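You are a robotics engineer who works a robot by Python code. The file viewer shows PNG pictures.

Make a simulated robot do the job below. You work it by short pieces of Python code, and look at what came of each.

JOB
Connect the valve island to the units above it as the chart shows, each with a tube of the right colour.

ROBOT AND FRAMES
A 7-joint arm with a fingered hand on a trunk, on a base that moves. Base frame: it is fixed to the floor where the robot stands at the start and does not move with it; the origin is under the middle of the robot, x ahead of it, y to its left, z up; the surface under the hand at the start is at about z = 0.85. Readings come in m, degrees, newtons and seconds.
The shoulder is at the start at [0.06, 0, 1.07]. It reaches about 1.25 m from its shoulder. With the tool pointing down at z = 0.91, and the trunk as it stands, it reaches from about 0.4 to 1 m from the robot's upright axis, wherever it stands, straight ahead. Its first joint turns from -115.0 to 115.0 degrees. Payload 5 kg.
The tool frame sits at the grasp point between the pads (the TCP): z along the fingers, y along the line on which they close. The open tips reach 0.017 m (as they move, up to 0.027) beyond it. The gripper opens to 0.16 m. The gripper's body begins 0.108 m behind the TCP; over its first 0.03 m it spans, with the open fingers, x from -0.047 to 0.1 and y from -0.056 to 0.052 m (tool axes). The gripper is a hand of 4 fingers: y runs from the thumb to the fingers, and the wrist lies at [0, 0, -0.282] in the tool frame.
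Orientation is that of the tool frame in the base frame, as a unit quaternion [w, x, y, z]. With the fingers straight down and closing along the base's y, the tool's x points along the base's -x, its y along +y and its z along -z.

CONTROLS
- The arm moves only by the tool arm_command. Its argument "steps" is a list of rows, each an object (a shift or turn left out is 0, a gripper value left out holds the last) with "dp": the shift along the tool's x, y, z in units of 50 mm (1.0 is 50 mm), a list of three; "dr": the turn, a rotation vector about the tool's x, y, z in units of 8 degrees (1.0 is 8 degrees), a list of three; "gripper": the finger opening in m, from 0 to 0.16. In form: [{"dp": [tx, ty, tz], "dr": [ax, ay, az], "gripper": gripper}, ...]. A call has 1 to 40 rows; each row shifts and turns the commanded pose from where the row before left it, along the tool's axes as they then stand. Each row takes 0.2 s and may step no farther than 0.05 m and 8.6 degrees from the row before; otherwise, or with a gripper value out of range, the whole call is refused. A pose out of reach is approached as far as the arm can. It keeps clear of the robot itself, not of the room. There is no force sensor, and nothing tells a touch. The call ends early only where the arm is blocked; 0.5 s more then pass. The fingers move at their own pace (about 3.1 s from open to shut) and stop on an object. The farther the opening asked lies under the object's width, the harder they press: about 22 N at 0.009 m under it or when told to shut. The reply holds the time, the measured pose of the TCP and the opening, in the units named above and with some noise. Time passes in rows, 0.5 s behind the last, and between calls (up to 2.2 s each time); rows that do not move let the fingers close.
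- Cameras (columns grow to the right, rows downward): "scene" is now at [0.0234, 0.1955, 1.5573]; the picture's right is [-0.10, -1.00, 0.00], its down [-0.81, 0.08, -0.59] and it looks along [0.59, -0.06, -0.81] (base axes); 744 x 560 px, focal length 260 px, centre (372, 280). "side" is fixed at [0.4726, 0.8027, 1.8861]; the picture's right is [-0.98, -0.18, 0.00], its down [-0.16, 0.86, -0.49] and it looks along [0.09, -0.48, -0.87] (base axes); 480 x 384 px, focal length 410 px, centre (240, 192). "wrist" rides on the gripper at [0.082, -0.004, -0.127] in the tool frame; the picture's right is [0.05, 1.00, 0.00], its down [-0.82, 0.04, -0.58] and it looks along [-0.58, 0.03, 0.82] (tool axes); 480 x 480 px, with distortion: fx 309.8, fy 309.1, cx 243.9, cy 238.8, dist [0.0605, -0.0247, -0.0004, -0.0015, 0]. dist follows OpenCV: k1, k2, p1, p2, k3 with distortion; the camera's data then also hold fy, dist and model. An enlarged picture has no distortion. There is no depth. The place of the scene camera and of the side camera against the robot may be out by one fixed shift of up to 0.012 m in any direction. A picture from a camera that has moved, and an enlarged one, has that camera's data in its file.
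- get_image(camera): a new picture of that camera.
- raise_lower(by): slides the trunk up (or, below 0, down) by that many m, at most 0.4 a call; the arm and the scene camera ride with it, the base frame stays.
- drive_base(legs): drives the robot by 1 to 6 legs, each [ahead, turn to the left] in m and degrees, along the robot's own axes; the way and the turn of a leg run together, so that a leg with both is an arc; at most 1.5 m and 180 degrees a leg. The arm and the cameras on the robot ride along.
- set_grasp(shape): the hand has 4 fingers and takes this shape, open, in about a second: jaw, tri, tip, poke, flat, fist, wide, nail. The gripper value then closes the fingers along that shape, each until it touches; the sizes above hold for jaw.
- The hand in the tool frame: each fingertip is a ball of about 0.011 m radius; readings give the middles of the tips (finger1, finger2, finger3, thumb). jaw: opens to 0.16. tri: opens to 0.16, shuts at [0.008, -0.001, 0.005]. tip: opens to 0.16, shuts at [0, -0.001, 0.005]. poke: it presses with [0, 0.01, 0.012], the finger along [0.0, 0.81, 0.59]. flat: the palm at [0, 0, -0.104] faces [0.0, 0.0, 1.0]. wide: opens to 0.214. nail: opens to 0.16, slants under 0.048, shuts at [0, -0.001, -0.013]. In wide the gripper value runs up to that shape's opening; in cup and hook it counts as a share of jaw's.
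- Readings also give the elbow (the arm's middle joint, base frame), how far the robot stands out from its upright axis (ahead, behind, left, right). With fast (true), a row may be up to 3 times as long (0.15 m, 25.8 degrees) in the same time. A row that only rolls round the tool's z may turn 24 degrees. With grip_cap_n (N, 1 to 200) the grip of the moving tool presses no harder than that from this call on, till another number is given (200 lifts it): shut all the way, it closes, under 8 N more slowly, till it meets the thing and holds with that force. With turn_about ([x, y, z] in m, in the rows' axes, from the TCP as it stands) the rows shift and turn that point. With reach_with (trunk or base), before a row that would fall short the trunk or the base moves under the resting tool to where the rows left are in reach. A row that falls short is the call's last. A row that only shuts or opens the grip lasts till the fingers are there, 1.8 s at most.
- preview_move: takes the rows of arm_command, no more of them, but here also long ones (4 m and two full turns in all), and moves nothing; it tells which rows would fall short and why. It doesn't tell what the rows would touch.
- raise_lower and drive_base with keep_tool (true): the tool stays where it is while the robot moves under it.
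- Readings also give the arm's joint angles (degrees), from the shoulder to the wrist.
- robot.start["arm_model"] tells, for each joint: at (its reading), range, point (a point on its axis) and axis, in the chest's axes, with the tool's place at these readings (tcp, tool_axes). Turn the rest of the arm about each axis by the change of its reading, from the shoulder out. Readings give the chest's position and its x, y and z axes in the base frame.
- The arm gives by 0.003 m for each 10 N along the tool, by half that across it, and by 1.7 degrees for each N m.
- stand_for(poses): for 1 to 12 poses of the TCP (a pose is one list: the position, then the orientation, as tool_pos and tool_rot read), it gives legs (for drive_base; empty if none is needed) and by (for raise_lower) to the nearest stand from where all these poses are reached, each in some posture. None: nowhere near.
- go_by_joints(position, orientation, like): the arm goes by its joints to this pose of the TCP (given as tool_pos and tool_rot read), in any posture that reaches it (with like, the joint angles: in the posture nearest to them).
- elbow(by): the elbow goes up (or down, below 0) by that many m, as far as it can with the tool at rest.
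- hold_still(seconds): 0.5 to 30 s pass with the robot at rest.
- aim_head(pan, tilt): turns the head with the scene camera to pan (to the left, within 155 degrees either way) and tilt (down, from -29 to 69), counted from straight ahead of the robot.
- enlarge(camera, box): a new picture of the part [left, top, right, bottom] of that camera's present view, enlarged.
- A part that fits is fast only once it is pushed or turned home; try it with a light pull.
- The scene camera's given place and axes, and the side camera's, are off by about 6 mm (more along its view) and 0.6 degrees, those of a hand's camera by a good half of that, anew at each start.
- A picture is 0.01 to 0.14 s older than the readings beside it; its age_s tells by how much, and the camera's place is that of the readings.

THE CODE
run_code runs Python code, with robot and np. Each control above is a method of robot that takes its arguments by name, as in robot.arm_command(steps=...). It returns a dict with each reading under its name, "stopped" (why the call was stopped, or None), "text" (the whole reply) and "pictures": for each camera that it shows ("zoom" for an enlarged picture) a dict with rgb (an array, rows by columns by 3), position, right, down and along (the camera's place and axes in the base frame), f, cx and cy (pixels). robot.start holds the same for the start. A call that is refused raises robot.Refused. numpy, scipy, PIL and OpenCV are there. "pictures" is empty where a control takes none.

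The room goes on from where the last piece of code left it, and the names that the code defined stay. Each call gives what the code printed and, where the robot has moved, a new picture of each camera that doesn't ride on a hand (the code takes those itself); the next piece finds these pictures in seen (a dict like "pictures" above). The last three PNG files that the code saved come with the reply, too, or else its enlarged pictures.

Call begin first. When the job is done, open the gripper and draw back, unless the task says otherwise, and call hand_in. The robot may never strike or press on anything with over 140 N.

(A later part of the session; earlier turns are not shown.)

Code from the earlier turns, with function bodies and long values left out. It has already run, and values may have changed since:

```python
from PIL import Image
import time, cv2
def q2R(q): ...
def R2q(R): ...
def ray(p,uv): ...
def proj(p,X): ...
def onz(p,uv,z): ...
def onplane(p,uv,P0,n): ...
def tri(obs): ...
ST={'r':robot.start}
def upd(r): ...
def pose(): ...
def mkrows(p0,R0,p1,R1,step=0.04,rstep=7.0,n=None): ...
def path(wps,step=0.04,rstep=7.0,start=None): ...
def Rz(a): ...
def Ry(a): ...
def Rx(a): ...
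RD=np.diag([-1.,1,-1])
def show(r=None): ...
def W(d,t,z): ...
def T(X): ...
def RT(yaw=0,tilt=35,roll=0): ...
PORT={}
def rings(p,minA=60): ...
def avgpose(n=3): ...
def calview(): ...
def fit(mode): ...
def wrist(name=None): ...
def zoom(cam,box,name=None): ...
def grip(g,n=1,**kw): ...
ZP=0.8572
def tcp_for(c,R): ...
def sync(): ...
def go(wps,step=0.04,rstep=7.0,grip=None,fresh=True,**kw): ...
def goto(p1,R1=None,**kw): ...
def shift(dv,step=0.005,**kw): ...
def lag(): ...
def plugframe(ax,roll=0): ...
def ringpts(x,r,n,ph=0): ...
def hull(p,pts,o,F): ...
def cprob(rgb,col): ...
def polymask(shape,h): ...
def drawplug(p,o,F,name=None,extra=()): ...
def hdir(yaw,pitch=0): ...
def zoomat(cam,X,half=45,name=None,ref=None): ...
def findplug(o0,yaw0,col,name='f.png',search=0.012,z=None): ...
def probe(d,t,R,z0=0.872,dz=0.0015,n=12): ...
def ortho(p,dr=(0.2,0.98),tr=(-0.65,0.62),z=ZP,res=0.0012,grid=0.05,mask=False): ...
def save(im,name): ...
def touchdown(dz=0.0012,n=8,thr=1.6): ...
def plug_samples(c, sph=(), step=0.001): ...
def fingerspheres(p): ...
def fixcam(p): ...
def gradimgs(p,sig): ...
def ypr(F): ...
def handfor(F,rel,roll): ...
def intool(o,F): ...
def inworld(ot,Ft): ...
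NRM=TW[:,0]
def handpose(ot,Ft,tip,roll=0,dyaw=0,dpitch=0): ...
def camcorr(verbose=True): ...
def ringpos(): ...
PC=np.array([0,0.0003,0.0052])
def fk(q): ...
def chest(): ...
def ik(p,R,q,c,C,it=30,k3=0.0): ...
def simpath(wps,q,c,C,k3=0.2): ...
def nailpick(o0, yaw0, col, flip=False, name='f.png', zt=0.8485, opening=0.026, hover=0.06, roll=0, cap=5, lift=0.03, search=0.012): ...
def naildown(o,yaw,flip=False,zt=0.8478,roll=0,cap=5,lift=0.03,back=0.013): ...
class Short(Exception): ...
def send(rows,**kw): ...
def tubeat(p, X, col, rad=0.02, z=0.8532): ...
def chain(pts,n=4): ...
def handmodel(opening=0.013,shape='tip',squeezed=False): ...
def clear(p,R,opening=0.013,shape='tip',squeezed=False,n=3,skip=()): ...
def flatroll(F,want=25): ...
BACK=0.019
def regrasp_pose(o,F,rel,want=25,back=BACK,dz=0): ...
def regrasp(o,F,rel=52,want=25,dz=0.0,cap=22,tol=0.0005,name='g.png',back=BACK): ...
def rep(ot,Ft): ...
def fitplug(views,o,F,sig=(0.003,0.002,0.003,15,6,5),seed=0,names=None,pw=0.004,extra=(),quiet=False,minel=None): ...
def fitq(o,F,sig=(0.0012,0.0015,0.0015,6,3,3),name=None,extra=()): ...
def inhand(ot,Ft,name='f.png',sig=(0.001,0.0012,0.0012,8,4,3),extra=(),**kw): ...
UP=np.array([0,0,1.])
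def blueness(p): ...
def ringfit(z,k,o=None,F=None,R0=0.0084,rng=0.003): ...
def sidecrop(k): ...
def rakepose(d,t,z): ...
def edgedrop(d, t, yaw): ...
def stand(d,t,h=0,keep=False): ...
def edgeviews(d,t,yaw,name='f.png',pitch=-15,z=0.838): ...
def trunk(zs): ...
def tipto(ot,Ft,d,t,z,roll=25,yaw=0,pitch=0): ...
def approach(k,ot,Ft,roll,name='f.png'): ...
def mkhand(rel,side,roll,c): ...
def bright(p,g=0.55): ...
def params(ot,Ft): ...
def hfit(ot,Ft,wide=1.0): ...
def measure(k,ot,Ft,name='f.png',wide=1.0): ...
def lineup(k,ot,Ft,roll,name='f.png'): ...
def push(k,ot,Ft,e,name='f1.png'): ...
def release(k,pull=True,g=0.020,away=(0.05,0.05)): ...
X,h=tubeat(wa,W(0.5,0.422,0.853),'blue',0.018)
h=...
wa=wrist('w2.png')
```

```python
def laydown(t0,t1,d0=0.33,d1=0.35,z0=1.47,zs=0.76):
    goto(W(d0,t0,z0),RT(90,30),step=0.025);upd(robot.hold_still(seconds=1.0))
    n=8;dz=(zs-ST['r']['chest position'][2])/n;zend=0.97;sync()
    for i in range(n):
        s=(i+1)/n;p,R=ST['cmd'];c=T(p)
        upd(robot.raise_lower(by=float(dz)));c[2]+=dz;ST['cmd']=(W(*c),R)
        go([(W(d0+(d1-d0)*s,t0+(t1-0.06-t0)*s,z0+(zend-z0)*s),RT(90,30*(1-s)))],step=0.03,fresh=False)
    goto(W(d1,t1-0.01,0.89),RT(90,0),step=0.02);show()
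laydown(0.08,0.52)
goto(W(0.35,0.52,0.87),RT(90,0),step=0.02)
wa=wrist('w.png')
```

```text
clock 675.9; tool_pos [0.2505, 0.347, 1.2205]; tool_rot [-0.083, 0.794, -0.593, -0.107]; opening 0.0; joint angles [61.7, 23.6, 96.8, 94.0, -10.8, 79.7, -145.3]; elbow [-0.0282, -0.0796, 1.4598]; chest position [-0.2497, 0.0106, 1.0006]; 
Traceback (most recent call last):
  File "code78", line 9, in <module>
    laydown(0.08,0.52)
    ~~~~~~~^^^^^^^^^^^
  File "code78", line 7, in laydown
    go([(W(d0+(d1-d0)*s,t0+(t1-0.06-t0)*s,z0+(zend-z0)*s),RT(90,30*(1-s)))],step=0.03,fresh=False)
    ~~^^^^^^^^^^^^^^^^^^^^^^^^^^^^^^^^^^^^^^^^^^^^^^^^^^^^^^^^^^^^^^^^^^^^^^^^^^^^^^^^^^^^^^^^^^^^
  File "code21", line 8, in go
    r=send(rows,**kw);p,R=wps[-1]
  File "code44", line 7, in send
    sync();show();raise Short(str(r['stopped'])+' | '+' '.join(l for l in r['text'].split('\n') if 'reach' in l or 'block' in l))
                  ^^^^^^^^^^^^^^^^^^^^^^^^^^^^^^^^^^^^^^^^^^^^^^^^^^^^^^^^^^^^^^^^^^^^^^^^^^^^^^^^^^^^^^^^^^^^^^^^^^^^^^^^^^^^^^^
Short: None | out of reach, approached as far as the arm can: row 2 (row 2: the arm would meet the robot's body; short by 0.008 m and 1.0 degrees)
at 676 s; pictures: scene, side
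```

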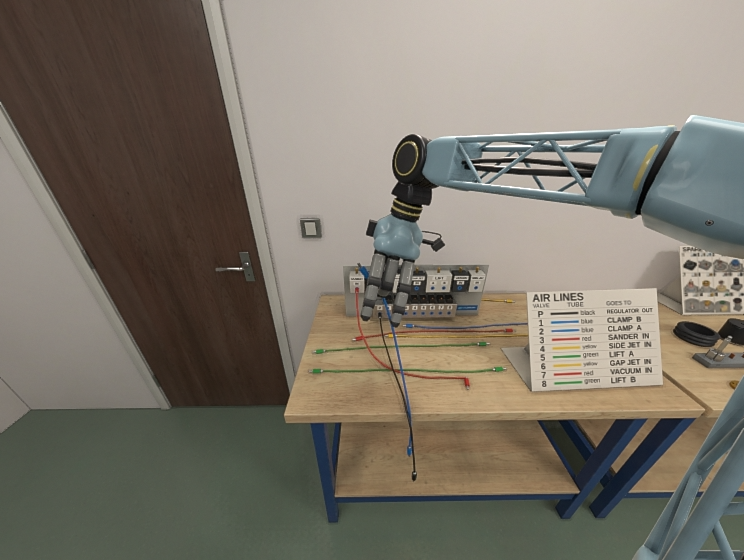

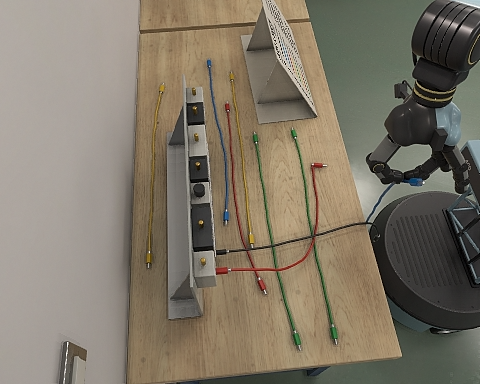

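```python
go([(W(0.37,0.22,1.25),RT(55,20))],step=0.02,rstep=5);show()
upd(robot.elbow(by=0.15));show()
upd(robot.raise_lower(by=0.22));sync();show()
goto(W(0.42,0.12,1.48),RT(55,25),step=0.02);upd(robot.elbow(by=0.1));upd(robot.hold_still(seconds=1.5));show()
```

```text
clock 680.9; tool_pos [0.2929, 0.3136, 1.2494]; tool_rot [0.142, -0.574, 0.8, 0.101]; opening 0.0; joint angles [79.9, 15.8, 102.9, 95.0, -4.6, 71.4, -123.1]; elbow [-0.0999, -0.0656, 1.4832]; chest position [-0.2496, 0.0106, 1.0005]; 
clock 682.7; tool_pos [0.2931, 0.3132, 1.25]; tool_rot [0.142, -0.574, 0.8, 0.101]; opening 0.0; joint angles [102.7, 3.9, 113.3, 95.1, 10.9, 72.2, -136.9]; elbow [-0.1507, 0.0138, 1.5012]; chest position [-0.2497, 0.0109, 1.0009]; 
clock 686.1; tool_pos [0.2925, 0.3132, 1.4687]; tool_rot [0.143, -0.575, 0.8, 0.101]; opening 0.0; joint angles [102.7, 3.8, 113.2, 94.9, 11.1, 72.4, -137.1]; elbow [-0.1501, 0.0109, 1.7173]; chest position [-0.2491, 0.0103, 1.2187]; 
clock 691.3; tool_pos [0.3701, 0.2319, 1.4798]; tool_rot [0.176, -0.566, 0.796, 0.123]; opening 0.0; joint angles [74.0, 10.3, 78.1, 89.9, 9.6, 72.5, -143.9]; elbow [-0.106, -0.0315, 1.7093]; chest position [-0.2508, 0.0111, 1.2222];
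at 692 s; pictures: scene, side
```

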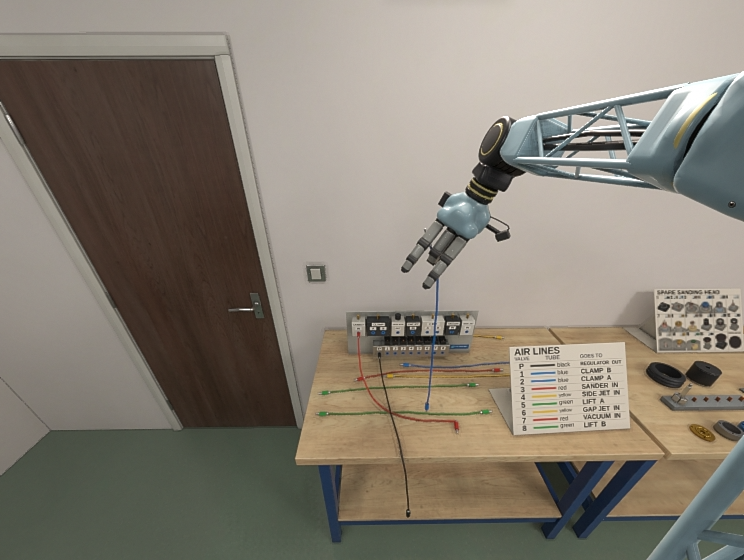

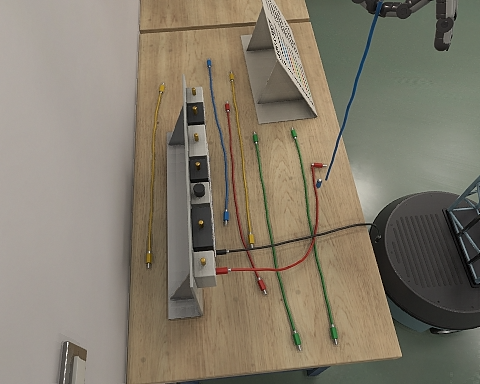

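```python
X,e=tri([(seen['scene'],(427,408)),(seen['side'],(319,183))]);print(T(X),e)
a=zoomat('side',X,32);b=zoomat('scene',X,47)
save(np.hstack([cv2.resize(a['rgb'],(525,420)),cv2.resize(b['rgb'],(558,420))]),'z1.png')
goto(W(0.50,0.22,1.50),RT(45,10),step=0.02);show();upd(robot.elbow(by=0.1));show()
```

```text
[0.4081 0.0902 0.9246] [0.0009105772606149278, 0.0009105772606148286]
clock 697.4; tool_pos [0.4175, 0.3507, 1.5002]; tool_rot [0.073, -0.508, 0.857, 0.045]; opening 0.0; joint angles [26.5, 26.6, 59.7, 64.8, -19.7, 90.9, -108.7]; elbow [0.0526, 0.0206, 1.6565]; chest position [-0.2509, 0.0112, 1.2222]; 
clock 699.0; tool_pos [0.4182, 0.3518, 1.5022]; tool_rot [0.074, -0.508, 0.857, 0.046]; opening 0.0; joint angles [17.6, 21.9, 41.8, 64.8, -10.1, 89.2, -114.9]; elbow [0.0241, 0.0529, 1.674]; chest position [-0.2508, 0.0112, 1.2219];
at 699 s; pictures: scene, side, z1.png
```

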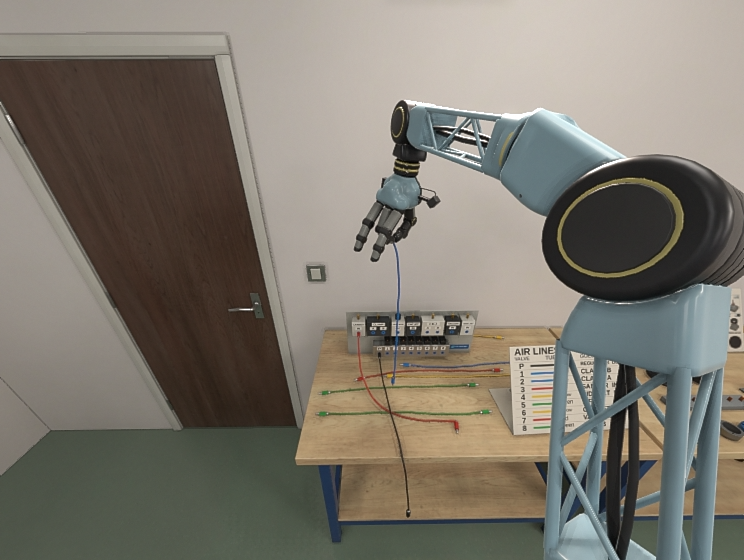

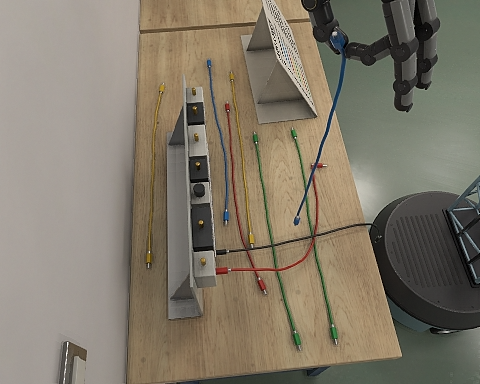

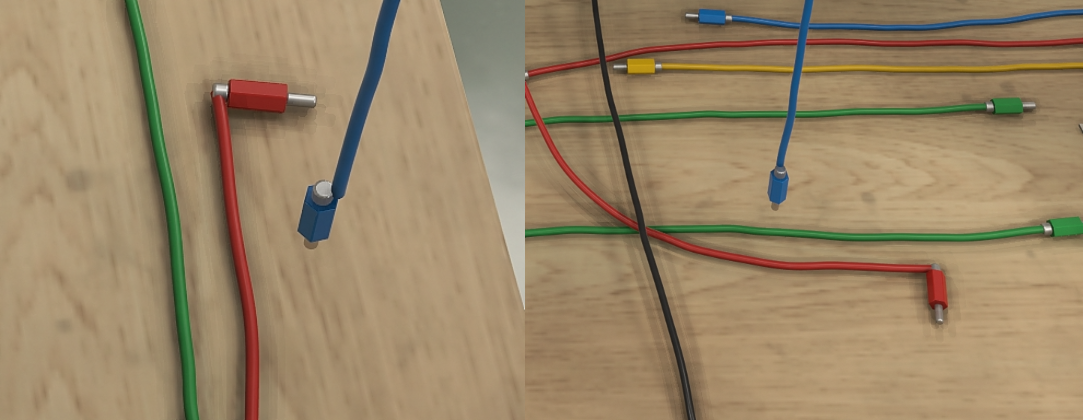

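```python
goto(W(0.47,0.06,1.47),RT(50,15),step=0.02);upd(robot.hold_still(seconds=3))
go([(W(0.46,0.07,1.40),RT(55,15)),(W(0.43,0.22,1.24),RT(68,12)),(W(0.38,0.42,1.0),RT(85,5)),(W(0.355,0.51,0.89),RT(92,0)),(W(0.35,0.515,0.87),RT(92,0))],step=0.02);show()
wa=wrist('w.png')
```

```text
clock 716.8; tool_pos [0.1942, 0.5953, 0.8732]; tool_rot [-0.002, 0.808, -0.589, -0.001]; opening 0.0; joint angles [-19.7, 52.0, 27.3, 99.2, -36.2, 37.5, -114.2]; elbow [0.1357, 0.287, 1.4981]; chest position [-0.2509, 0.0114, 1.2219];
at 717 s; pictures: scene, side, w.png
```

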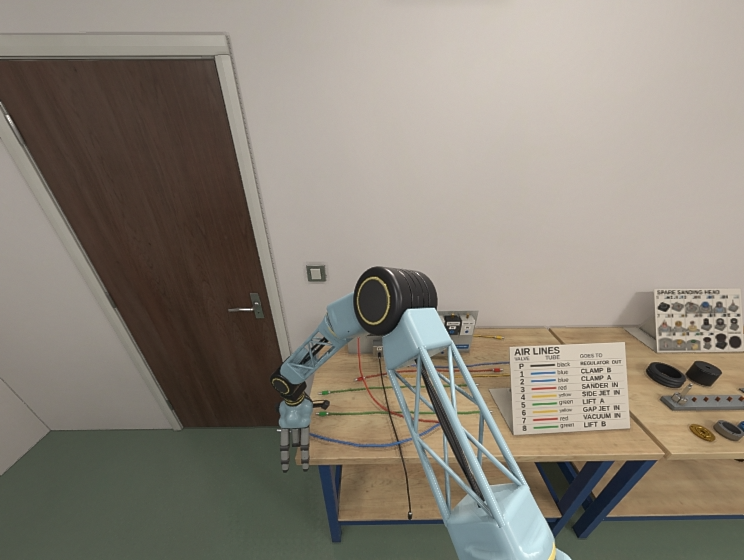

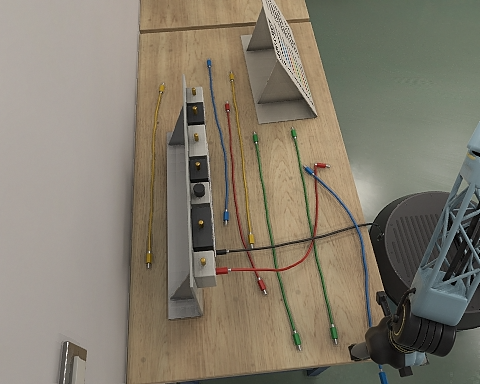

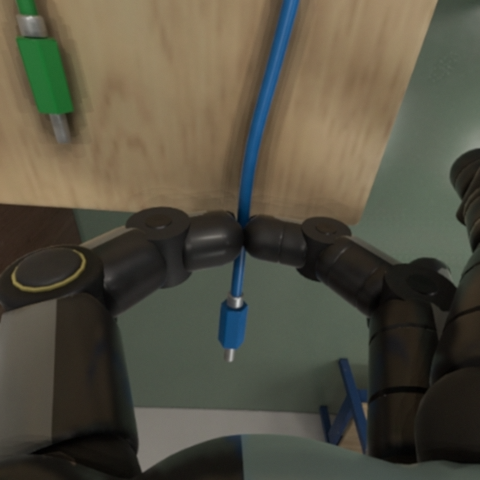

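```python
goto(W(0.365,0.528,0.865),RT(88,0),step=0.01);goto(W(0.365,0.528,0.853),RT(88,0,2),step=0.006)
grip(0.03,2,grip_cap_n=200);goto(W(0.365,0.55,0.93),RT(88,0),step=0.02)
wa=wrist('w.png');save(ortho(wa,(0.29,0.45),(0.46,0.66),res=0.0005,grid=0.025,z=0.835),'m1.png')
go([(W(0.38,0.45,1.15),RT(50,10)),(W(0.40,0.30,1.45),RT(20,10))]);upd(robot.set_grasp(shape='tip'));grip(0.03,1)
trunk(0.74);upd(robot.elbow(by=0.1));show()
```

```text
trunk 0.7412
clock 738.9; tool_pos [0.2982, 0.4013, 1.0818]; tool_rot [0.083, -0.31, 0.947, 0.023]; opening 0.0303; joint angles [-0.9, 10.2, 25.5, 69.2, -5.7, 91.7, -85.1]; elbow [-0.0788, 0.0842, 1.2233]; chest position [-0.2501, 0.0102, 0.7412];
at 739 s; pictures: scene, side, w.png, m1.png
```

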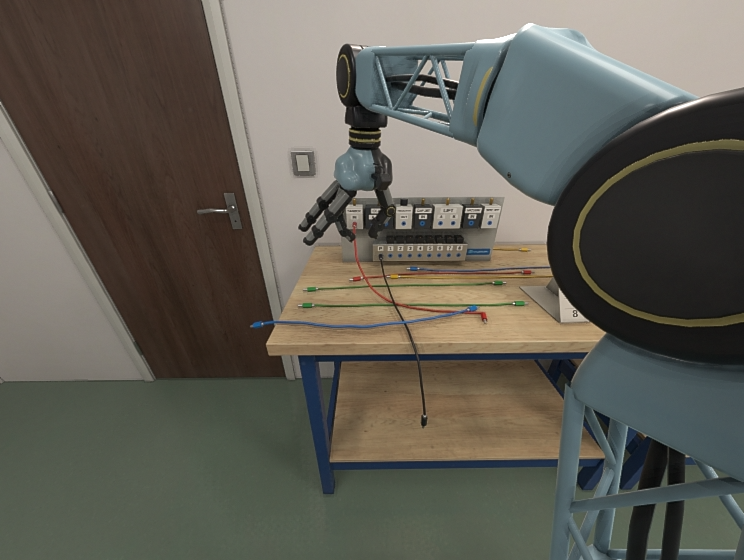

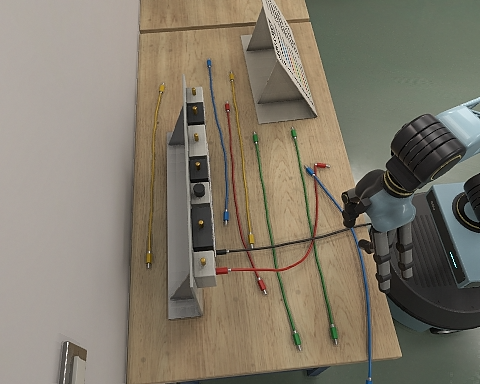

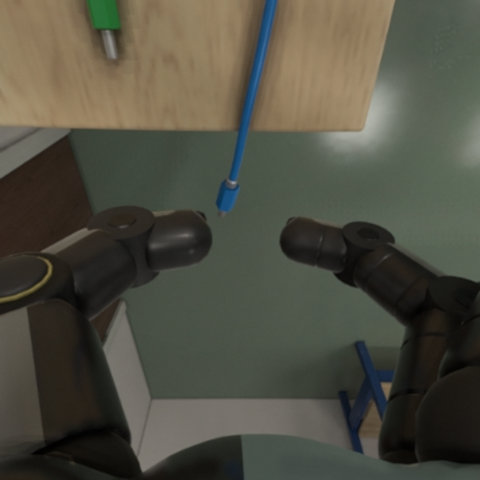

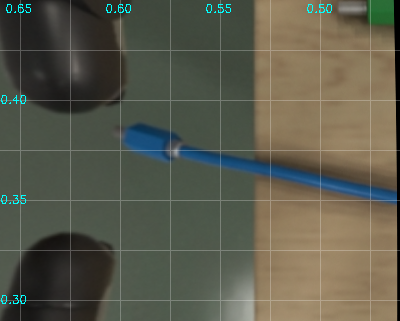

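```python
def blob(p,col,X):
    m=(cprob(p['rgb'],col)>0.5).astype(np.uint8);m=cv2.morphologyEx(m,cv2.MORPH_CLOSE,np.ones((7,7),np.uint8))
    dt=cv2.distanceTransform(np.pad(m,1),cv2.DIST_L2,5)[1:-1,1:-1];r=0.0045*p['f']/np.linalg.norm(X-p['position'])
    n,lab,st,cen=cv2.connectedComponentsWithStats((dt>r).astype(np.uint8))
    if n<2: return None
    uv=proj(p,X);j=1+np.argmin([np.linalg.norm(c-uv)+(200 if s[4]<15 else 0) for c,s in zip(cen[1:],st[1:])]);return cen[j]+0.5
def edgeviews(d,t,yaw,col,name='f.png',pitch=-20,z=0.835):
    X=W(d,t,z);a=hdir(yaw);l=np.cross(UP,a)
    goto(X+[0,0,0.08]-l*0.0,RT(yaw,3),grip=0.034);w1=zoomat('wrist',X,50)
    b1=blob(w1,col,X) if col!='black' else None
    if b1 is not None: X=onz(w1,b1,z)
    goto(X+[0,0,0.05]-l*0.025+a*0.005,RT(yaw,33,25));w2=zoomat('wrist',X,55);show()
    b2=blob(w2,col,X) if col!='black' else None
    if b1 is not None and b2 is not None: X,e=tri([(w1,b1),(w2,b2)]);print('blob',T(X),np.round(e,4))
    return fitplug([w1,w2],X+hdir(yaw,pitch)*0.013,plugframe(hdir(yaw,pitch)),sig=(0.003,0.003,0.003,25,10,8),names=name,pw=0.002)
goto(W(0.38,0.52,1.0),RT(70,10))
o,F=edgeviews(0.379,0.585,77,'blue')
print(flatroll(F),clear(*regrasp_pose(o,F,49)[:2],0.026))
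```

```text
clock 743.7; tool_pos [0.2244, 0.6764, 0.8835]; tool_rot [0.04, -0.638, 0.688, 0.343]; opening 0.0328; joint angles [2.4, 34.5, 48.7, 76.0, 14.2, 66.6, -126.1]; elbow [0.0959, 0.1292, 1.1368]; chest position [-0.2503, 0.0102, 0.7412]; 
blob [0.3798 0.5858 0.8352] [0.0006 0.0006]
fit [0.3813 0.5944 0.8308] [ 76.1 -21.7  -2.3] score 0.431
27.7 [(-4.6, 'thumb', 'table'), (49.6, 'finger', 'table'), (50.3, 'cam', 'table')]
at 744 s; pictures: scene, side, f.png
```

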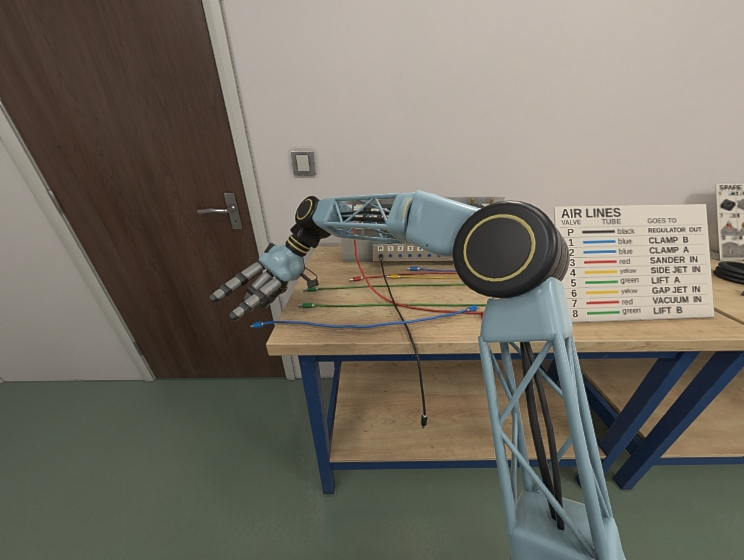

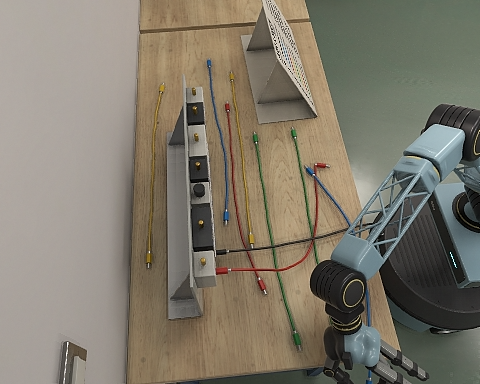

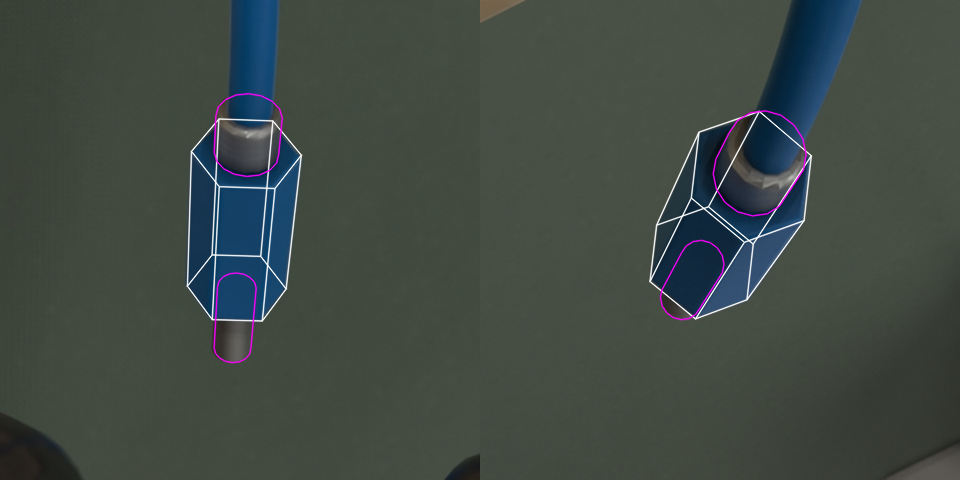

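```python
def regrasp_pose(o,F,rel,want=25,back=BACK,dz=0,dr=0):
    B=plugframe(F[:,0])@Rx(flatroll(F,want)+dr);R=B@Ry(-rel)@RD;up=B[:,2]
    return o-F[:,0]*back+up*dz-R@PC,R,up
def regrasp(o,F,rel=49,want=25,dz=0.0003,cap=200,tol=0.0006,name='g.png',back=BACK,dr=0):
    p,R,up=regrasp_pose(o,F,rel,want,back,dz,dr);c=clear(p,R,0.026);print(c)
    assert c[0][0]>1.5
    goto(p-R[:,2]*0.03+up*0.02,R,grip=0.026,grip_cap_n=200);goto(p-R[:,2]*0.01+up*0.008,R,step=0.015);goto(p,R,step=0.006)
    ot,Ft=intool(o,F)
    for i in range(6):
        o,F=fitq(o,F,sig=(0.0012,0.0018,0.0018,5,2,2) if i==0 else (0.001,0.0012,0.0012,3,1.5,1.5),name=name);tp,tR=pose();e=o-F[:,0]*back+up*dz-(tp+tR@PC);ea,ey,eu=e@F[:,0],e@tR[:,1],e@up
        print('  centre err axial %.1f side %.1f up %.1f'%(ea*1e3,ey*1e3,eu*1e3),ypr(F),'lag',lag()[0].round(1),'fit %.2f'%ST['score'])
        if abs(eu)<tol and abs(ey)<0.0015 and abs(ea)<0.0015: break
        shift(e*0.85)
    assert abs(eu)<0.0015
    pa=params(*intool(o,F))
    r=grip(0.0,1,grip_cap_n=cap);print('closed',r['opening'])
    rl=30+60*np.round((pa[2]-30)/60)-3
    ot,Ft=mkhand(pa[0],-2,rl,(pa[3][0],0,pa[3][2]-0.7));ST['anchor']=params(ot,Ft)
    ot,Ft,z,o,F=hfit(ot,Ft,1.6);ST['anchor']=params(ot,Ft);rep(ot,Ft)
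    save(np.hstack([np.array(Image.open(name)),drawplug(bright(z,0.65),o,F)]),name)
    return ot,Ft
for want,dr in ((25,0),(25,-8),(25,-14),(-35,0),(-35,8)):
    p,R,up=regrasp_pose(o,F,48,want,dr=dr);print(want,dr,clear(p,R,0.026,n=2),simpath([(p,R)],ST['r']['joint angles'],*chest(),k3=0))
```

```text
25 0 [(-4.0, 'thumb', 'table'), (49.6, 'finger', 'table')] [(array([   0.,   31.,   45.,   83.,   13.,   63., -116.]), 63, np.float64(0.0))]
25 -8 [(2.8, 'thumb', 'table'), (48.7, 'finger', 'table')] [(array([  -1.,   28.,   44.,   85.,    9.,   60., -119.]), 60, np.float64(0.0))]
25 -14 [(8.2, 'thumb', 'table'), (46.7, 'idleR', 'table')] [(array([  -1.,   27.,   44.,   87.,    6.,   57., -121.]), 57, np.float64(0.0))]
-35 0 [(4.3, 'idleR', 'table'), (15.1, 'finger', 'table')] [(array([ -11.,   13.,   37.,  104.,  -22.,   30., -125.]), 30, np.float64(0.0))]
-35 8 [(7.3, 'idleR', 'table'), (22.6, 'finger', 'table')] [(array([  -8.,   15.,   40.,  101.,  -15.,   35., -127.]), 35, np.float64(0.0001))]
at 744 s; pictures: none, as the robot has not moved
```

```python
ot,Ft=regrasp(o,F,rel=49,dr=-10)
def fromleft(k,ot,Ft,roll=35):
    t=T(PORT[k])[1]
    p,R=ST['cmd'];go([(p+W(0,0,0.05),R)],fresh=False,step=0.015)
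    wps=[tipto(ot,Ft,0.50,0.53,1.02,25,60),tipto(ot,Ft,0.63,0.38,1.09,25,35),tipto(ot,Ft,0.66,t-0.06,1.07,30,10),tipto(ot,Ft,0.66,t-0.06,0.93,roll,0),tipto(ot,Ft,0.675,t-0.012,0.905,roll,0)]
    print([(q[5],q[6],m) for q,m,e in simpath(wps,ST['r']['joint angles'],*chest(),k3=0)],min(clear(p,R,squeezed=True,n=1) for p,R in wps))
    go(wps,step=0.03,rstep=6);show()
fromleft('1',ot,Ft)
ot,Ft,e=lineup('1',ot,Ft,35)
```

```text
[(4.2, 'thumb', 'table'), (48.5, 'finger', 'table'), (51.2, 'idleR', 'table')]
  centre err axial -0.7 side -0.7 up -0.8 [ 75.6 -21.   -1.3] lag [0.2 1.6 0.3] fit 0.63
  centre err axial 0.9 side -0.2 up -0.6 [ 75.7 -20.8  -1.7] lag [-0.2  0.  -0.3] fit 0.62
  centre err axial 0.4 side -0.1 up -0.1 [ 75.6 -21.   -1.8] lag [-1.4  0.3  1. ] fit 0.63
closed 0.0095
in hand t=750 op 0.0095: rel 47.5 side -3.3 roll -30 pinch at [-19.4   0.2  -0.8] tip [-22.9  -1.8  29.1]
[(np.float64(57.0), np.float64(-127.0), 57), (np.float64(55.0), np.float64(-110.0), 55), (np.float64(46.0), np.float64(-108.0), 46), (np.float64(24.0), np.float64(-118.0), 24), (np.float64(18.0), np.float64(-115.0), 18)] [(31.3, 'thumb', 'table')]
clock 757.3; tool_pos [0.5574, 0.3668, 0.9083]; tool_rot [0.35, -0.028, 0.874, 0.336]; opening 0.0086; joint angles [22.3, 16.4, 27.1, 99.6, 55.1, 21.2, -121.9]; elbow [-0.0144, 0.0286, 1.2081]; chest position [-0.2501, 0.0102, 0.7385]; 
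clear [(6.5, 'thumb', 'island'), (8.1, 'finger', 'island')] [(6.2, 'idleF', 'units')]
 tip [-8.1 -1.2  2.2] yp [ 0.1 -1.3] ring [-0.3 -0.3] 21 0.7 lag [ 1.8 -1.4  1.8] fit 0.71 rel 46.2 side -3.6 up -0.7
 tip [-2.4  0.3  0.7] yp [ 0.2 -1.2] ring [ 0.  -0.3] 27 0.72 lag [ 2.8 -0.9  2.4] fit 0.71 rel 46.2 side -3.5 up -0.7
 tip [-3.4 -0.9 -0.4] yp [ 0.1 -1.1] ring [-0.7  0.6] 32 0.71 lag [ 1.9 -2.4  2.7] fit 0.71 rel 46.1 side -3.6 up -0.7
 tip [-3.6  0.4  0.4] yp [ 0.1 -1.2] ring [-0.4  0.1] 29 0.72 lag [ 1.6 -1.6  2.8] fit 0.70 rel 46.2 side -3.6 up -0.7
 tip [-3.6  0.2  0.5] yp [ 0.1 -1.2] ring [-0.4  0. ] 29 0.72 lag [ 1.7 -1.5  3.1] fit 0.71 rel 46.2 side -3.6 up -0.7
at 762 s; pictures: scene, side, g.png, f.png
```

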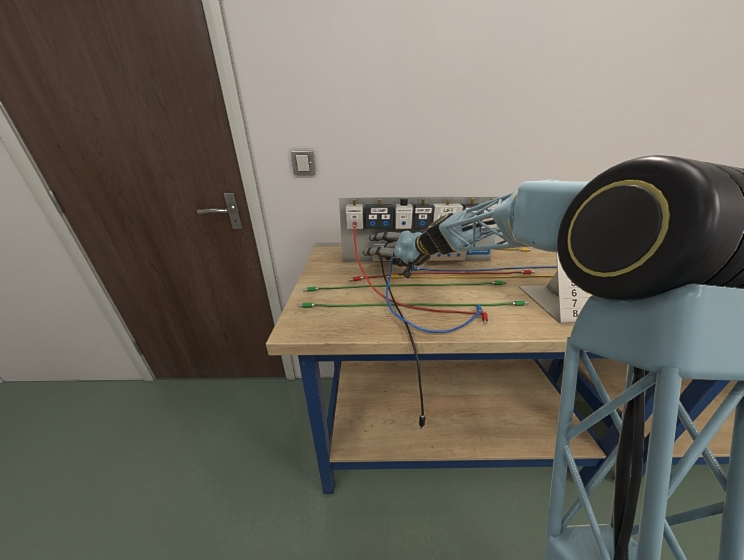

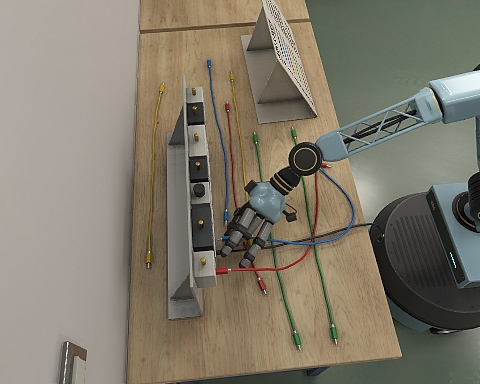

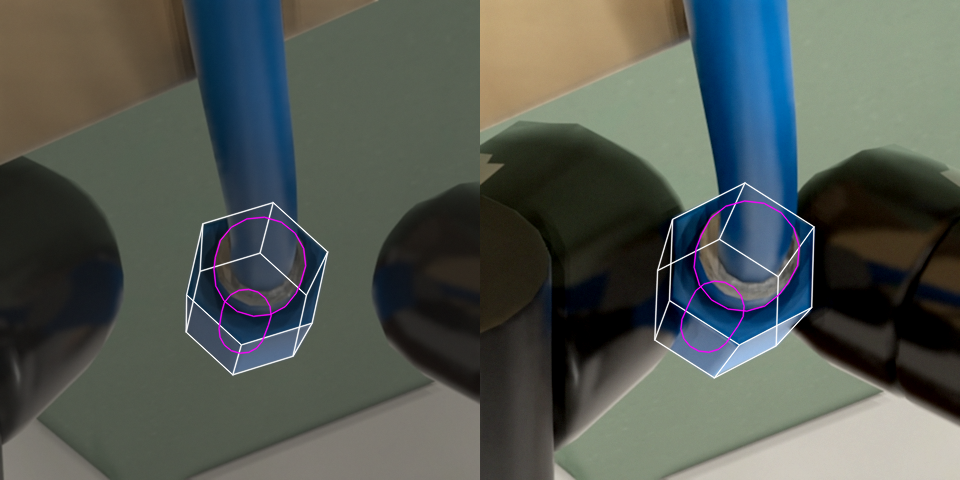

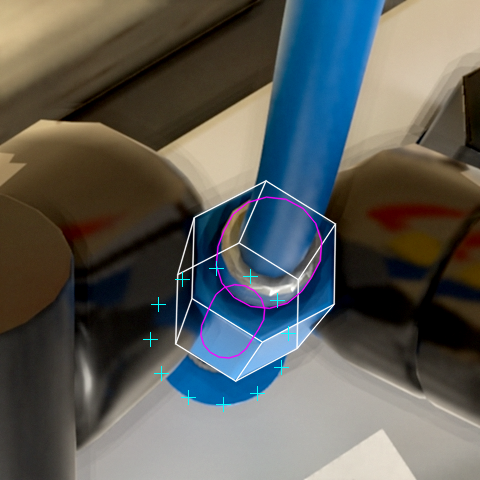

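```python
ot,Ft,ok=push('1',ot,Ft,e,name=None)
if ok:
    release('1');goto(W(0.56,0.10,1.0),RT(0,35,10));zoomat('side',PORT['1']-NRM*0.02,32,'z1.png')
```

```text
tip [ 2.7 -0.1  0.4] yp [-0.1 -0.7] ring [ 0.5 -0.6] 28 0.71 lag [ 0.4 -0.6  2.3] fit 0.71 rel 45.7 side -3.6 up -0.7
 tip [6.5 0.2 0.2] yp [-0.5 -0.5] ring [ 1.1 -0.1] 26 0.64 lag [1.3 0.5 2.7] fit 0.69 rel 45.2 side -3.6 up -0.7
 tip [ 8.  -0.   0.3] yp [-0.2 -0.6] ring [ 0.4 -0.1] 25 0.65 lag [-0.2 -0.5  3.1] fit 0.70 rel 45.4 side -3.6 up -0.7
 tip [11.2  0.2  0.2] yp [-0.2 -0.2] ring [ 0.7 -0.7] 25 0.65 lag [-0.   0.   2.4] fit 0.69 rel 45.1 side -3.4 up -0.7
 tip [11.6  0.1  0.2] yp [-0.2 -1.2] ring [1.3 0.2] 23 0.65 lag [-1.5  0.7  3.9] fit 0.70 rel 45.9 side -3.7 up -0.7
 tip [14.   0.2  0.2] yp [ 0.1 -0.2] ring [ 0.4 -0.8] 24 0.7 lag [-1.1 -0.3  2.6] fit 0.69 rel 45.3 side -3.1 up -0.7
 tip [15.9  0.3  0.2] yp [-0.  0.] ring [ 0.1 -0.7] 21 0.69 lag [-1.2 -0.5  2.7] fit 0.68 rel 45.0 side -3.1 up -0.6
 tip [16.1  0.3  0.2] yp [-0.   0.1] ring [ 0.2 -0.8] 20 0.69 lag [-3.  -0.5  2.7] fit 0.68 rel 45.0 side -3.1 up -0.5
seated
pull lag -0.7
at 774 s; pictures: scene, side, z1.png
```

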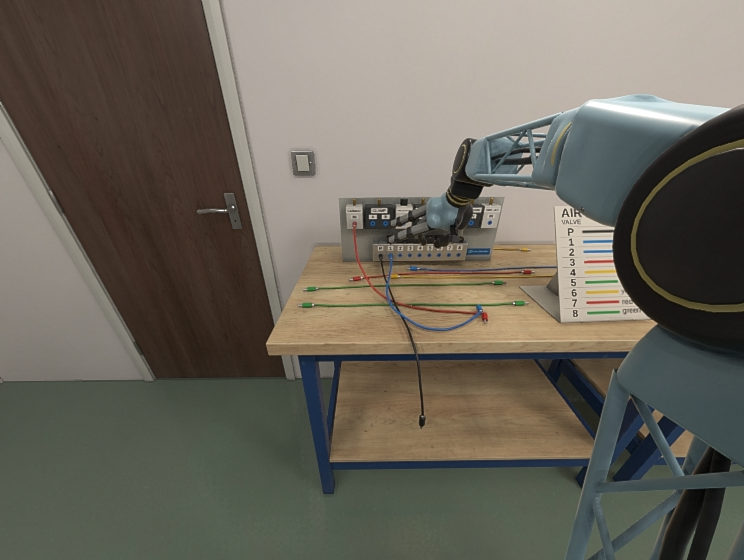

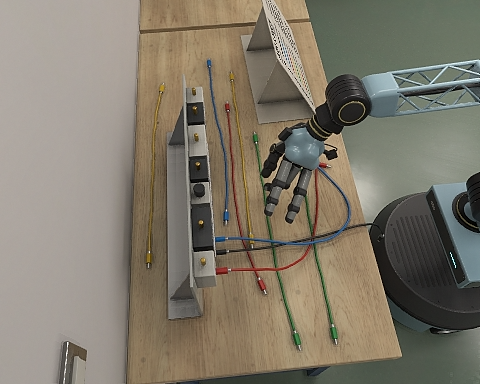

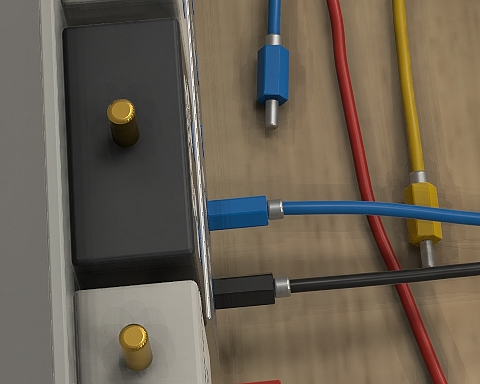

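```python
def toright():
    goto(W(0.45,0.15,1.12),RT(0,10),grip=0.03)
    upd(robot.set_grasp(shape='nail'));grip(0.026,1)
    trunk(1.16);goto(W(0.36,0.12,1.36),RT(0,0))
    stand(-0.05,-0.25,-12);upd(robot.aim_head(pan=20,tilt=40))
toright()
goto(W(0.66,-0.45,1.2),RT(-60,0));upd(robot.elbow(by=0.1));show()
o,yaw=nailpick(W(0.686,-0.493,ZP),-90,'blue')
naildown(o,yaw,lift=0.04)
assert ST['r']['opening']>0.004
go([(W(0.68,-0.5,1.0),RT(-90,10)),(W(0.67,-0.47,1.14),RT(-90,30))],step=0.02)
r=upd(robot.raise_lower(by=0.2));r=upd(robot.raise_lower(by=0.18));show()
```

```text
trunk 1.1577
[[0.0, -60.31], [0.38, 0.0], [0.0, 48.37]]
stand [-0.0507 -0.2516  1.1578] -12.4 None tool [ 0.5424 -0.3403  1.3612]
clock 798.6; tool_pos [0.7607, -0.246, 1.2008]; tool_rot [0.003, 0.372, 0.928, 0.0]; opening 0.0264; joint angles [5.9, 22.4, 3.3, 88.2, -1.6, 69.1, -44.8]; elbow [0.3112, -0.258, 1.6062]; chest position [0.0218, -0.2555, 1.1578]; 
plug blue [ 0.684  -0.4915  0.8572] yaw -89.6 score 0.9
nail pick: lag [1.3 1.2 1.5] opening 0.012 0.0054
clock 816.1; tool_pos [0.7736, -0.2629, 1.5175]; tool_rot [0.207, 0.583, 0.77, -0.153]; opening 0.0055; joint angles [-23.5, 26.4, -22.0, 97.1, -24.2, 55.9, 5.4]; elbow [0.3172, -0.1447, 1.9652]; chest position [0.0219, -0.2558, 1.538];
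at 816 s; pictures: scene, side, f.png
```

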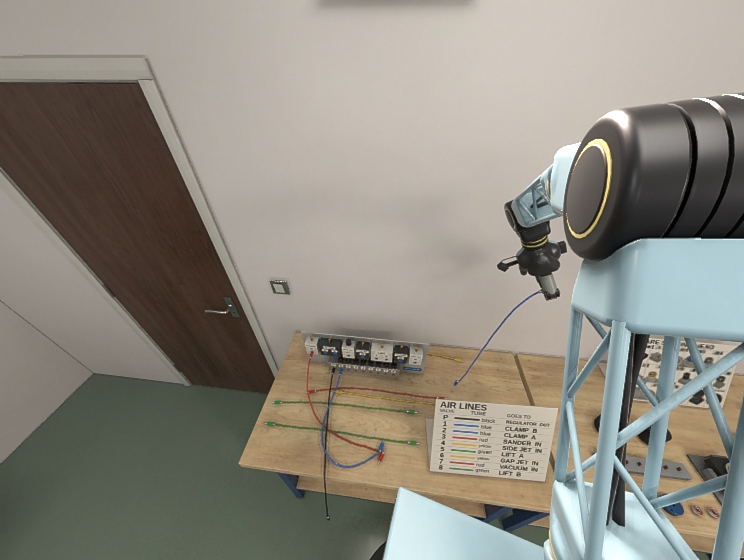

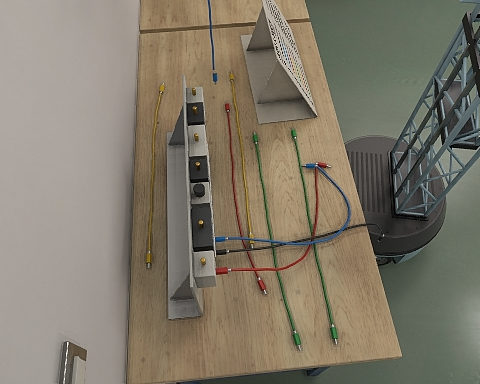

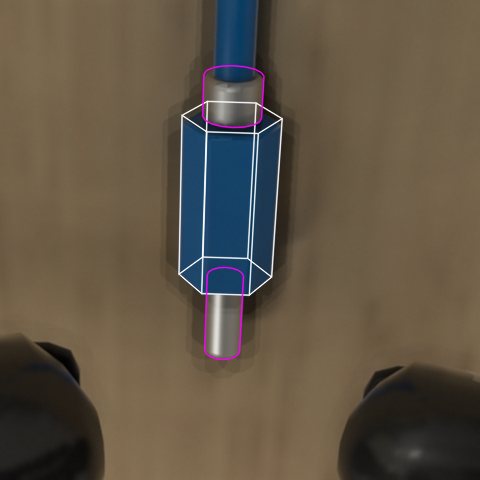

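```python
def carry_lay(dfar=0.36,tst=0.585):
    go([(W(0.66,-0.42,1.53),RT(-90,30)),(W(0.68,-0.18,1.53),RT(-35,30))],step=0.02,rstep=4)
    upd(robot.raise_lower(by=-0.25,keep_tool=True))
    go([(W(0.52,0.04,1.53),RT(35,30)),(W(dfar+0.01,0.05,1.53),RT(85,30))],step=0.02,rstep=4)
    upd(robot.hold_still(seconds=3))
    go([(W(dfar,0.06,1.45),RT(88,30)),(W(dfar,0.20,1.33),RT(90,25))],step=0.02)
    upd(robot.raise_lower(by=-0.16,keep_tool=True))
    go([(W(0.355,0.43,1.08),RT(90,15)),(W(0.35,0.54,0.93),RT(90,0)),(W(0.35,tst-0.005,0.87),RT(90,0))],step=0.02);show()
    wrist('w.png')
carry_lay()
```

```text
clock 850.4; tool_pos [0.1764, 0.6549, 0.8697]; tool_rot [-0.002, 0.8, -0.599, 0.0]; opening 0.0056; joint angles [-81.0, 65.0, -1.8, 49.2, 1.6, 65.5, -112.9]; elbow [0.1247, 0.2181, 1.3007]; chest position [0.0215, -0.2552, 1.1286];
at 850 s; pictures: scene, side, w.png
```

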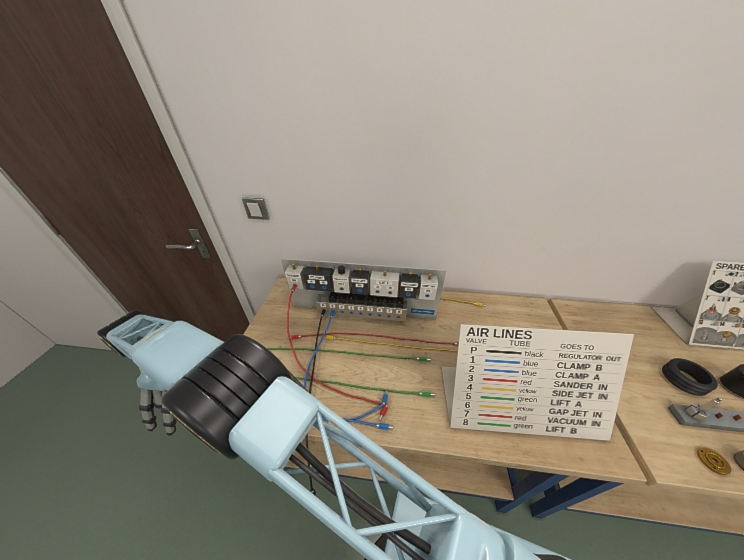

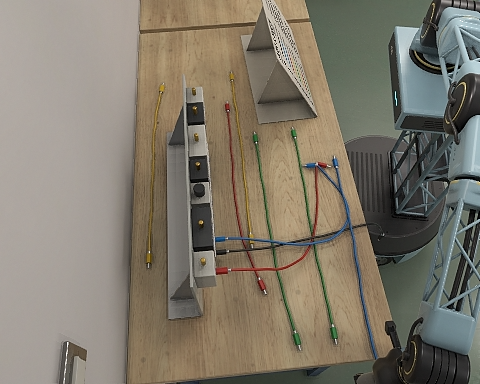

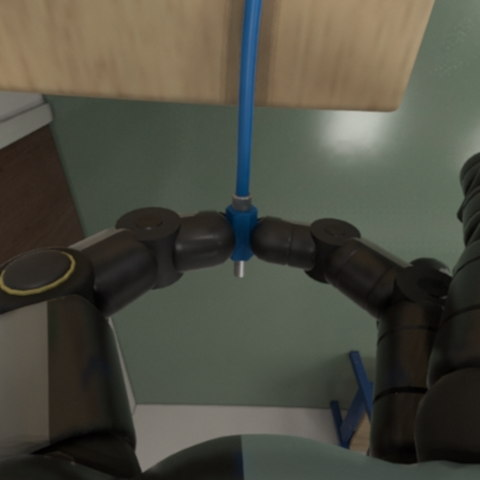

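```python
def edgedrop(d,t,yaw,z=0.838,tl=-14):
    goto(W(d,t,0.862),RT(yaw,0),step=0.015);goto(W(d,t,z),RT(yaw,tl),step=0.008)
    op=ST['r']['opening'];grip(0.034,2,grip_cap_n=200)
    goto(W(d,t,0.90)+hdir(yaw)*0.003,RT(yaw,-5),step=0.015);print('dropped at edge, opening was',op)
def tomain():
    go([(W(0.38,0.5,1.1),RT(70,0)),(W(0.44,0.0,1.35),RT(0,0))])
    stand(-0.24,0.08,0);upd(robot.aim_head(pan=0,tilt=28))
    goto(W(0.40,0.28,1.48),RT(20,10));upd(robot.set_grasp(shape='tip'));grip(0.03,1);trunk(0.74)
edgedrop(0.35,0.585,90)
tomain()
goto(W(0.38,0.52,1.0),RT(70,10))
o,F=edgeviews(0.35,0.583,91,'blue')
print(flatroll(F),clear(*regrasp_pose(o,F,49)[:2],0.026))
```

```text
clock 852.6; tool_pos [0.1728, 0.6581, 0.8435]; tool_rot [0.057, 0.796, -0.598, 0.075]; opening 0.0056; joint angles [-82.1, 84.8, -3.7, 12.7, -0.2, 92.7, -110.8]; elbow [0.1177, 0.248, 1.1356]; chest position [0.0212, -0.2545, 1.136]; 
Traceback (most recent call last):
  File "code89", line 2, in edgedrop
    goto(W(d,t,0.862),RT(yaw,0),step=0.015);goto(W(d,t,z),RT(yaw,tl),step=0.008)
                                            ~~~~^^^^^^^^^^^^^^^^^^^^^^^^^^^^^^^^
  File "code21", line 13, in goto
    def goto(p1,R1=None,**kw): return go([(p1,R1)],**kw)
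                                      ~~^^^^^^^^^^^^^^^^
  File "code21", line 8, in go
    r=send(rows,**kw);p,R=wps[-1]
  File "code44", line 7, in send
    sync();show();raise Short(str(r['stopped'])+' | '+' '.join(l for l in r['text'].split('\n') if 'reach' in l or 'block' in l))
                  ^^^^^^^^^^^^^^^^^^^^^^^^^^^^^^^^^^^^^^^^^^^^^^^^^^^^^^^^^^^^^^^^^^^^^^^^^^^^^^^^^^^^^^^^^^^^^^^^^^^^^^^^^^^^^^^
Short: None | out of reach, approached as far as the arm can: row 3 (row 3: the arm is stretched; short by 0.005 m and 3.0 degrees)
at 853 s; pictures: scene, side
```

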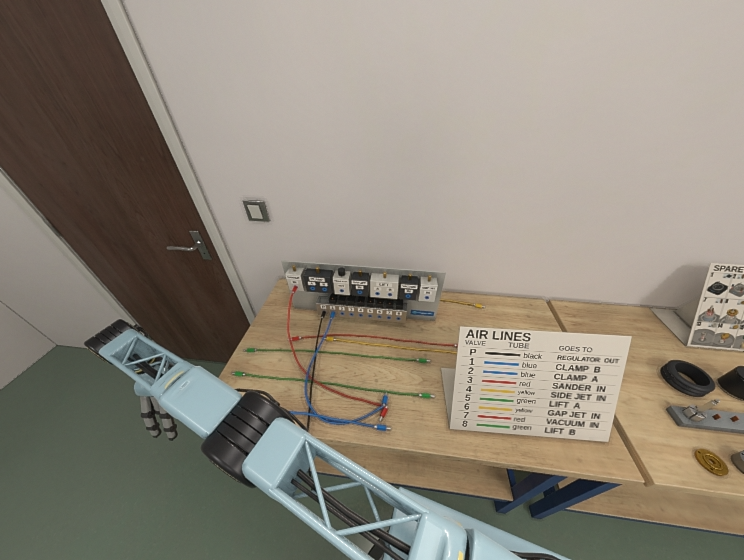

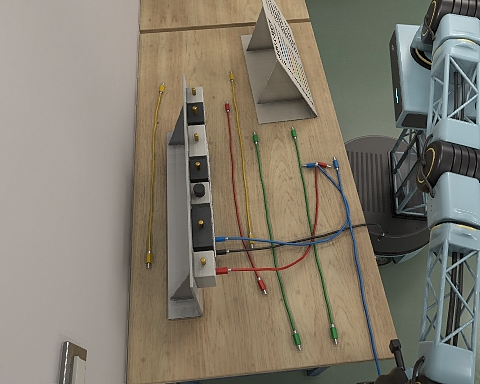

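```python
goto(W(0.35,0.583,0.843),RT(90,-7),step=0.008)
grip(0.034,2,grip_cap_n=200);goto(W(0.35,0.58,0.91),RT(90,2),step=0.015)
tomain()
goto(W(0.38,0.52,1.0),RT(70,10))
o,F=edgeviews(0.35,0.583,91,'blue')
print(flatroll(F),clear(*regrasp_pose(o,F,49)[:2],0.026))
```

```text
[[0.0, -47.83], [-0.38, 0.0], [0.0, 60.25]]
stand [-0.24    0.0804  1.1284] 0.5 None tool [0.1817 0.4349 1.3528]
Traceback (most recent call last):
  File "code90", line 3, in <module>
    tomain()
    ~~~~~~^^
  File "code89", line 8, in tomain
    goto(W(0.40,0.28,1.48),RT(20,10));upd(robot.set_grasp(shape='tip'));grip(0.03,1);trunk(0.74)
                                                                                     ~~~~~^^^^^^
  File "code70", line 8, in trunk
    upd(robot.raise_lower(by=float(np.clip(dz,-0.4,0.4))));dz=zs-ST['r']['chest position'][2]
        ~~~~~~~~~~~~~~~~~^^^^^^^^^^^^^^^^^^^^^^^^^^^^^^^^
<run_path>.BrokenOff: this piece has run for an hour
at 6681 s; pictures: scene, side
```

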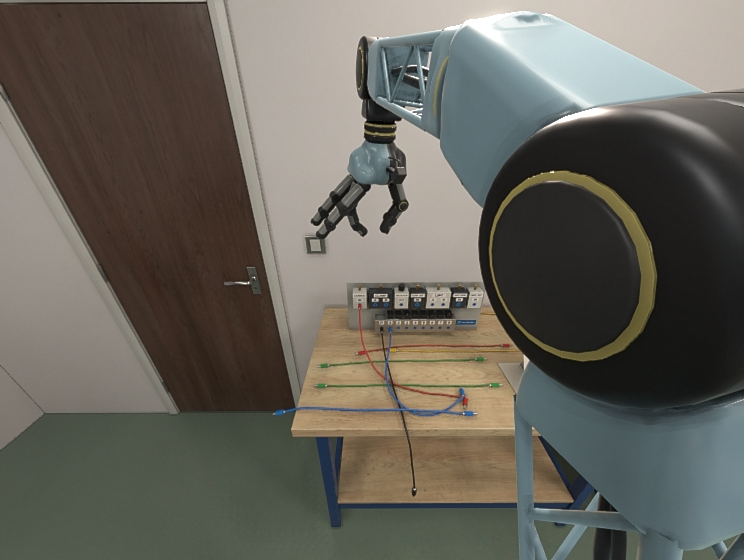

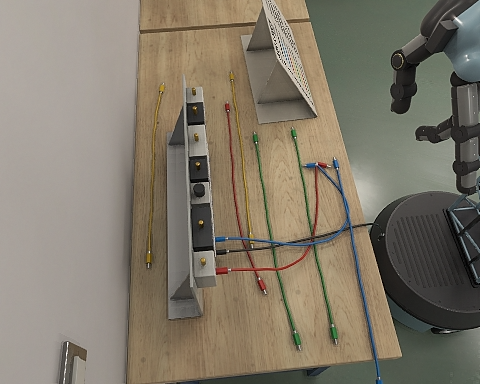

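```python
print(ST['r']['text'])
def trunk(zs):
    dz=zs-ST['r']['chest position'][2]
    if abs(dz)<0.015: return True
    p,R=pose()
    if dz<0 and p[2]+dz<1.08: goto(np.r_[p[:2],1.08-dz],R)
    for i in range(3):
        r=upd(robot.raise_lower(by=float(np.clip(dz,-0.4,0.4))));dz=zs-ST['r']['chest position'][2]
        if abs(dz)<0.015: break
    sync();print('trunk',ST['r']['chest position'][2])
    if abs(dz)>0.015: print(r['text']);raise Short('trunk stuck')
```

```text
clock: 6680.1
tool_pos: [0.3031, 0.3802, 1.4324]
tool_rot: [0.084, -0.31, 0.947, 0.027]
opening: 0.0301
shape: tip
fingertips: [[0.03, 0.1262, -0.0147], [0.0005, 0.0254, 0.0061], [-0.0294, 0.125, -0.0149], [0.0004, -0.0278, 0.0038]]
joint angles: [-47.0, 10.6, -36.0, 68.7, 7.5, 92.5, -96.6]
elbow: [-0.1147, 0.1286, 1.5693]
out of reach, approached as far as the arm can: row 1 (row 1: the arm would meet the robot's body; short by 0.342 m and 0.0 degrees)
trunk travel left (down, up): [-0.436, 0.554]
robot x, y, heading: [-0.2553, 0.0096, 16.7]
stands out: [0.675, 0.31, 0.35, 0.35]
chest position: [-0.2537, 0.0104, 1.0821]
chest axes: [[0.958, 0.2866, -0.0001], [-0.2866, 0.958, -0.0002], [0.0, 0.0002, 1.0]]
head pan, tilt: [0.1, 28.1]
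at 6681 s; pictures: none, as the robot has not moved
```

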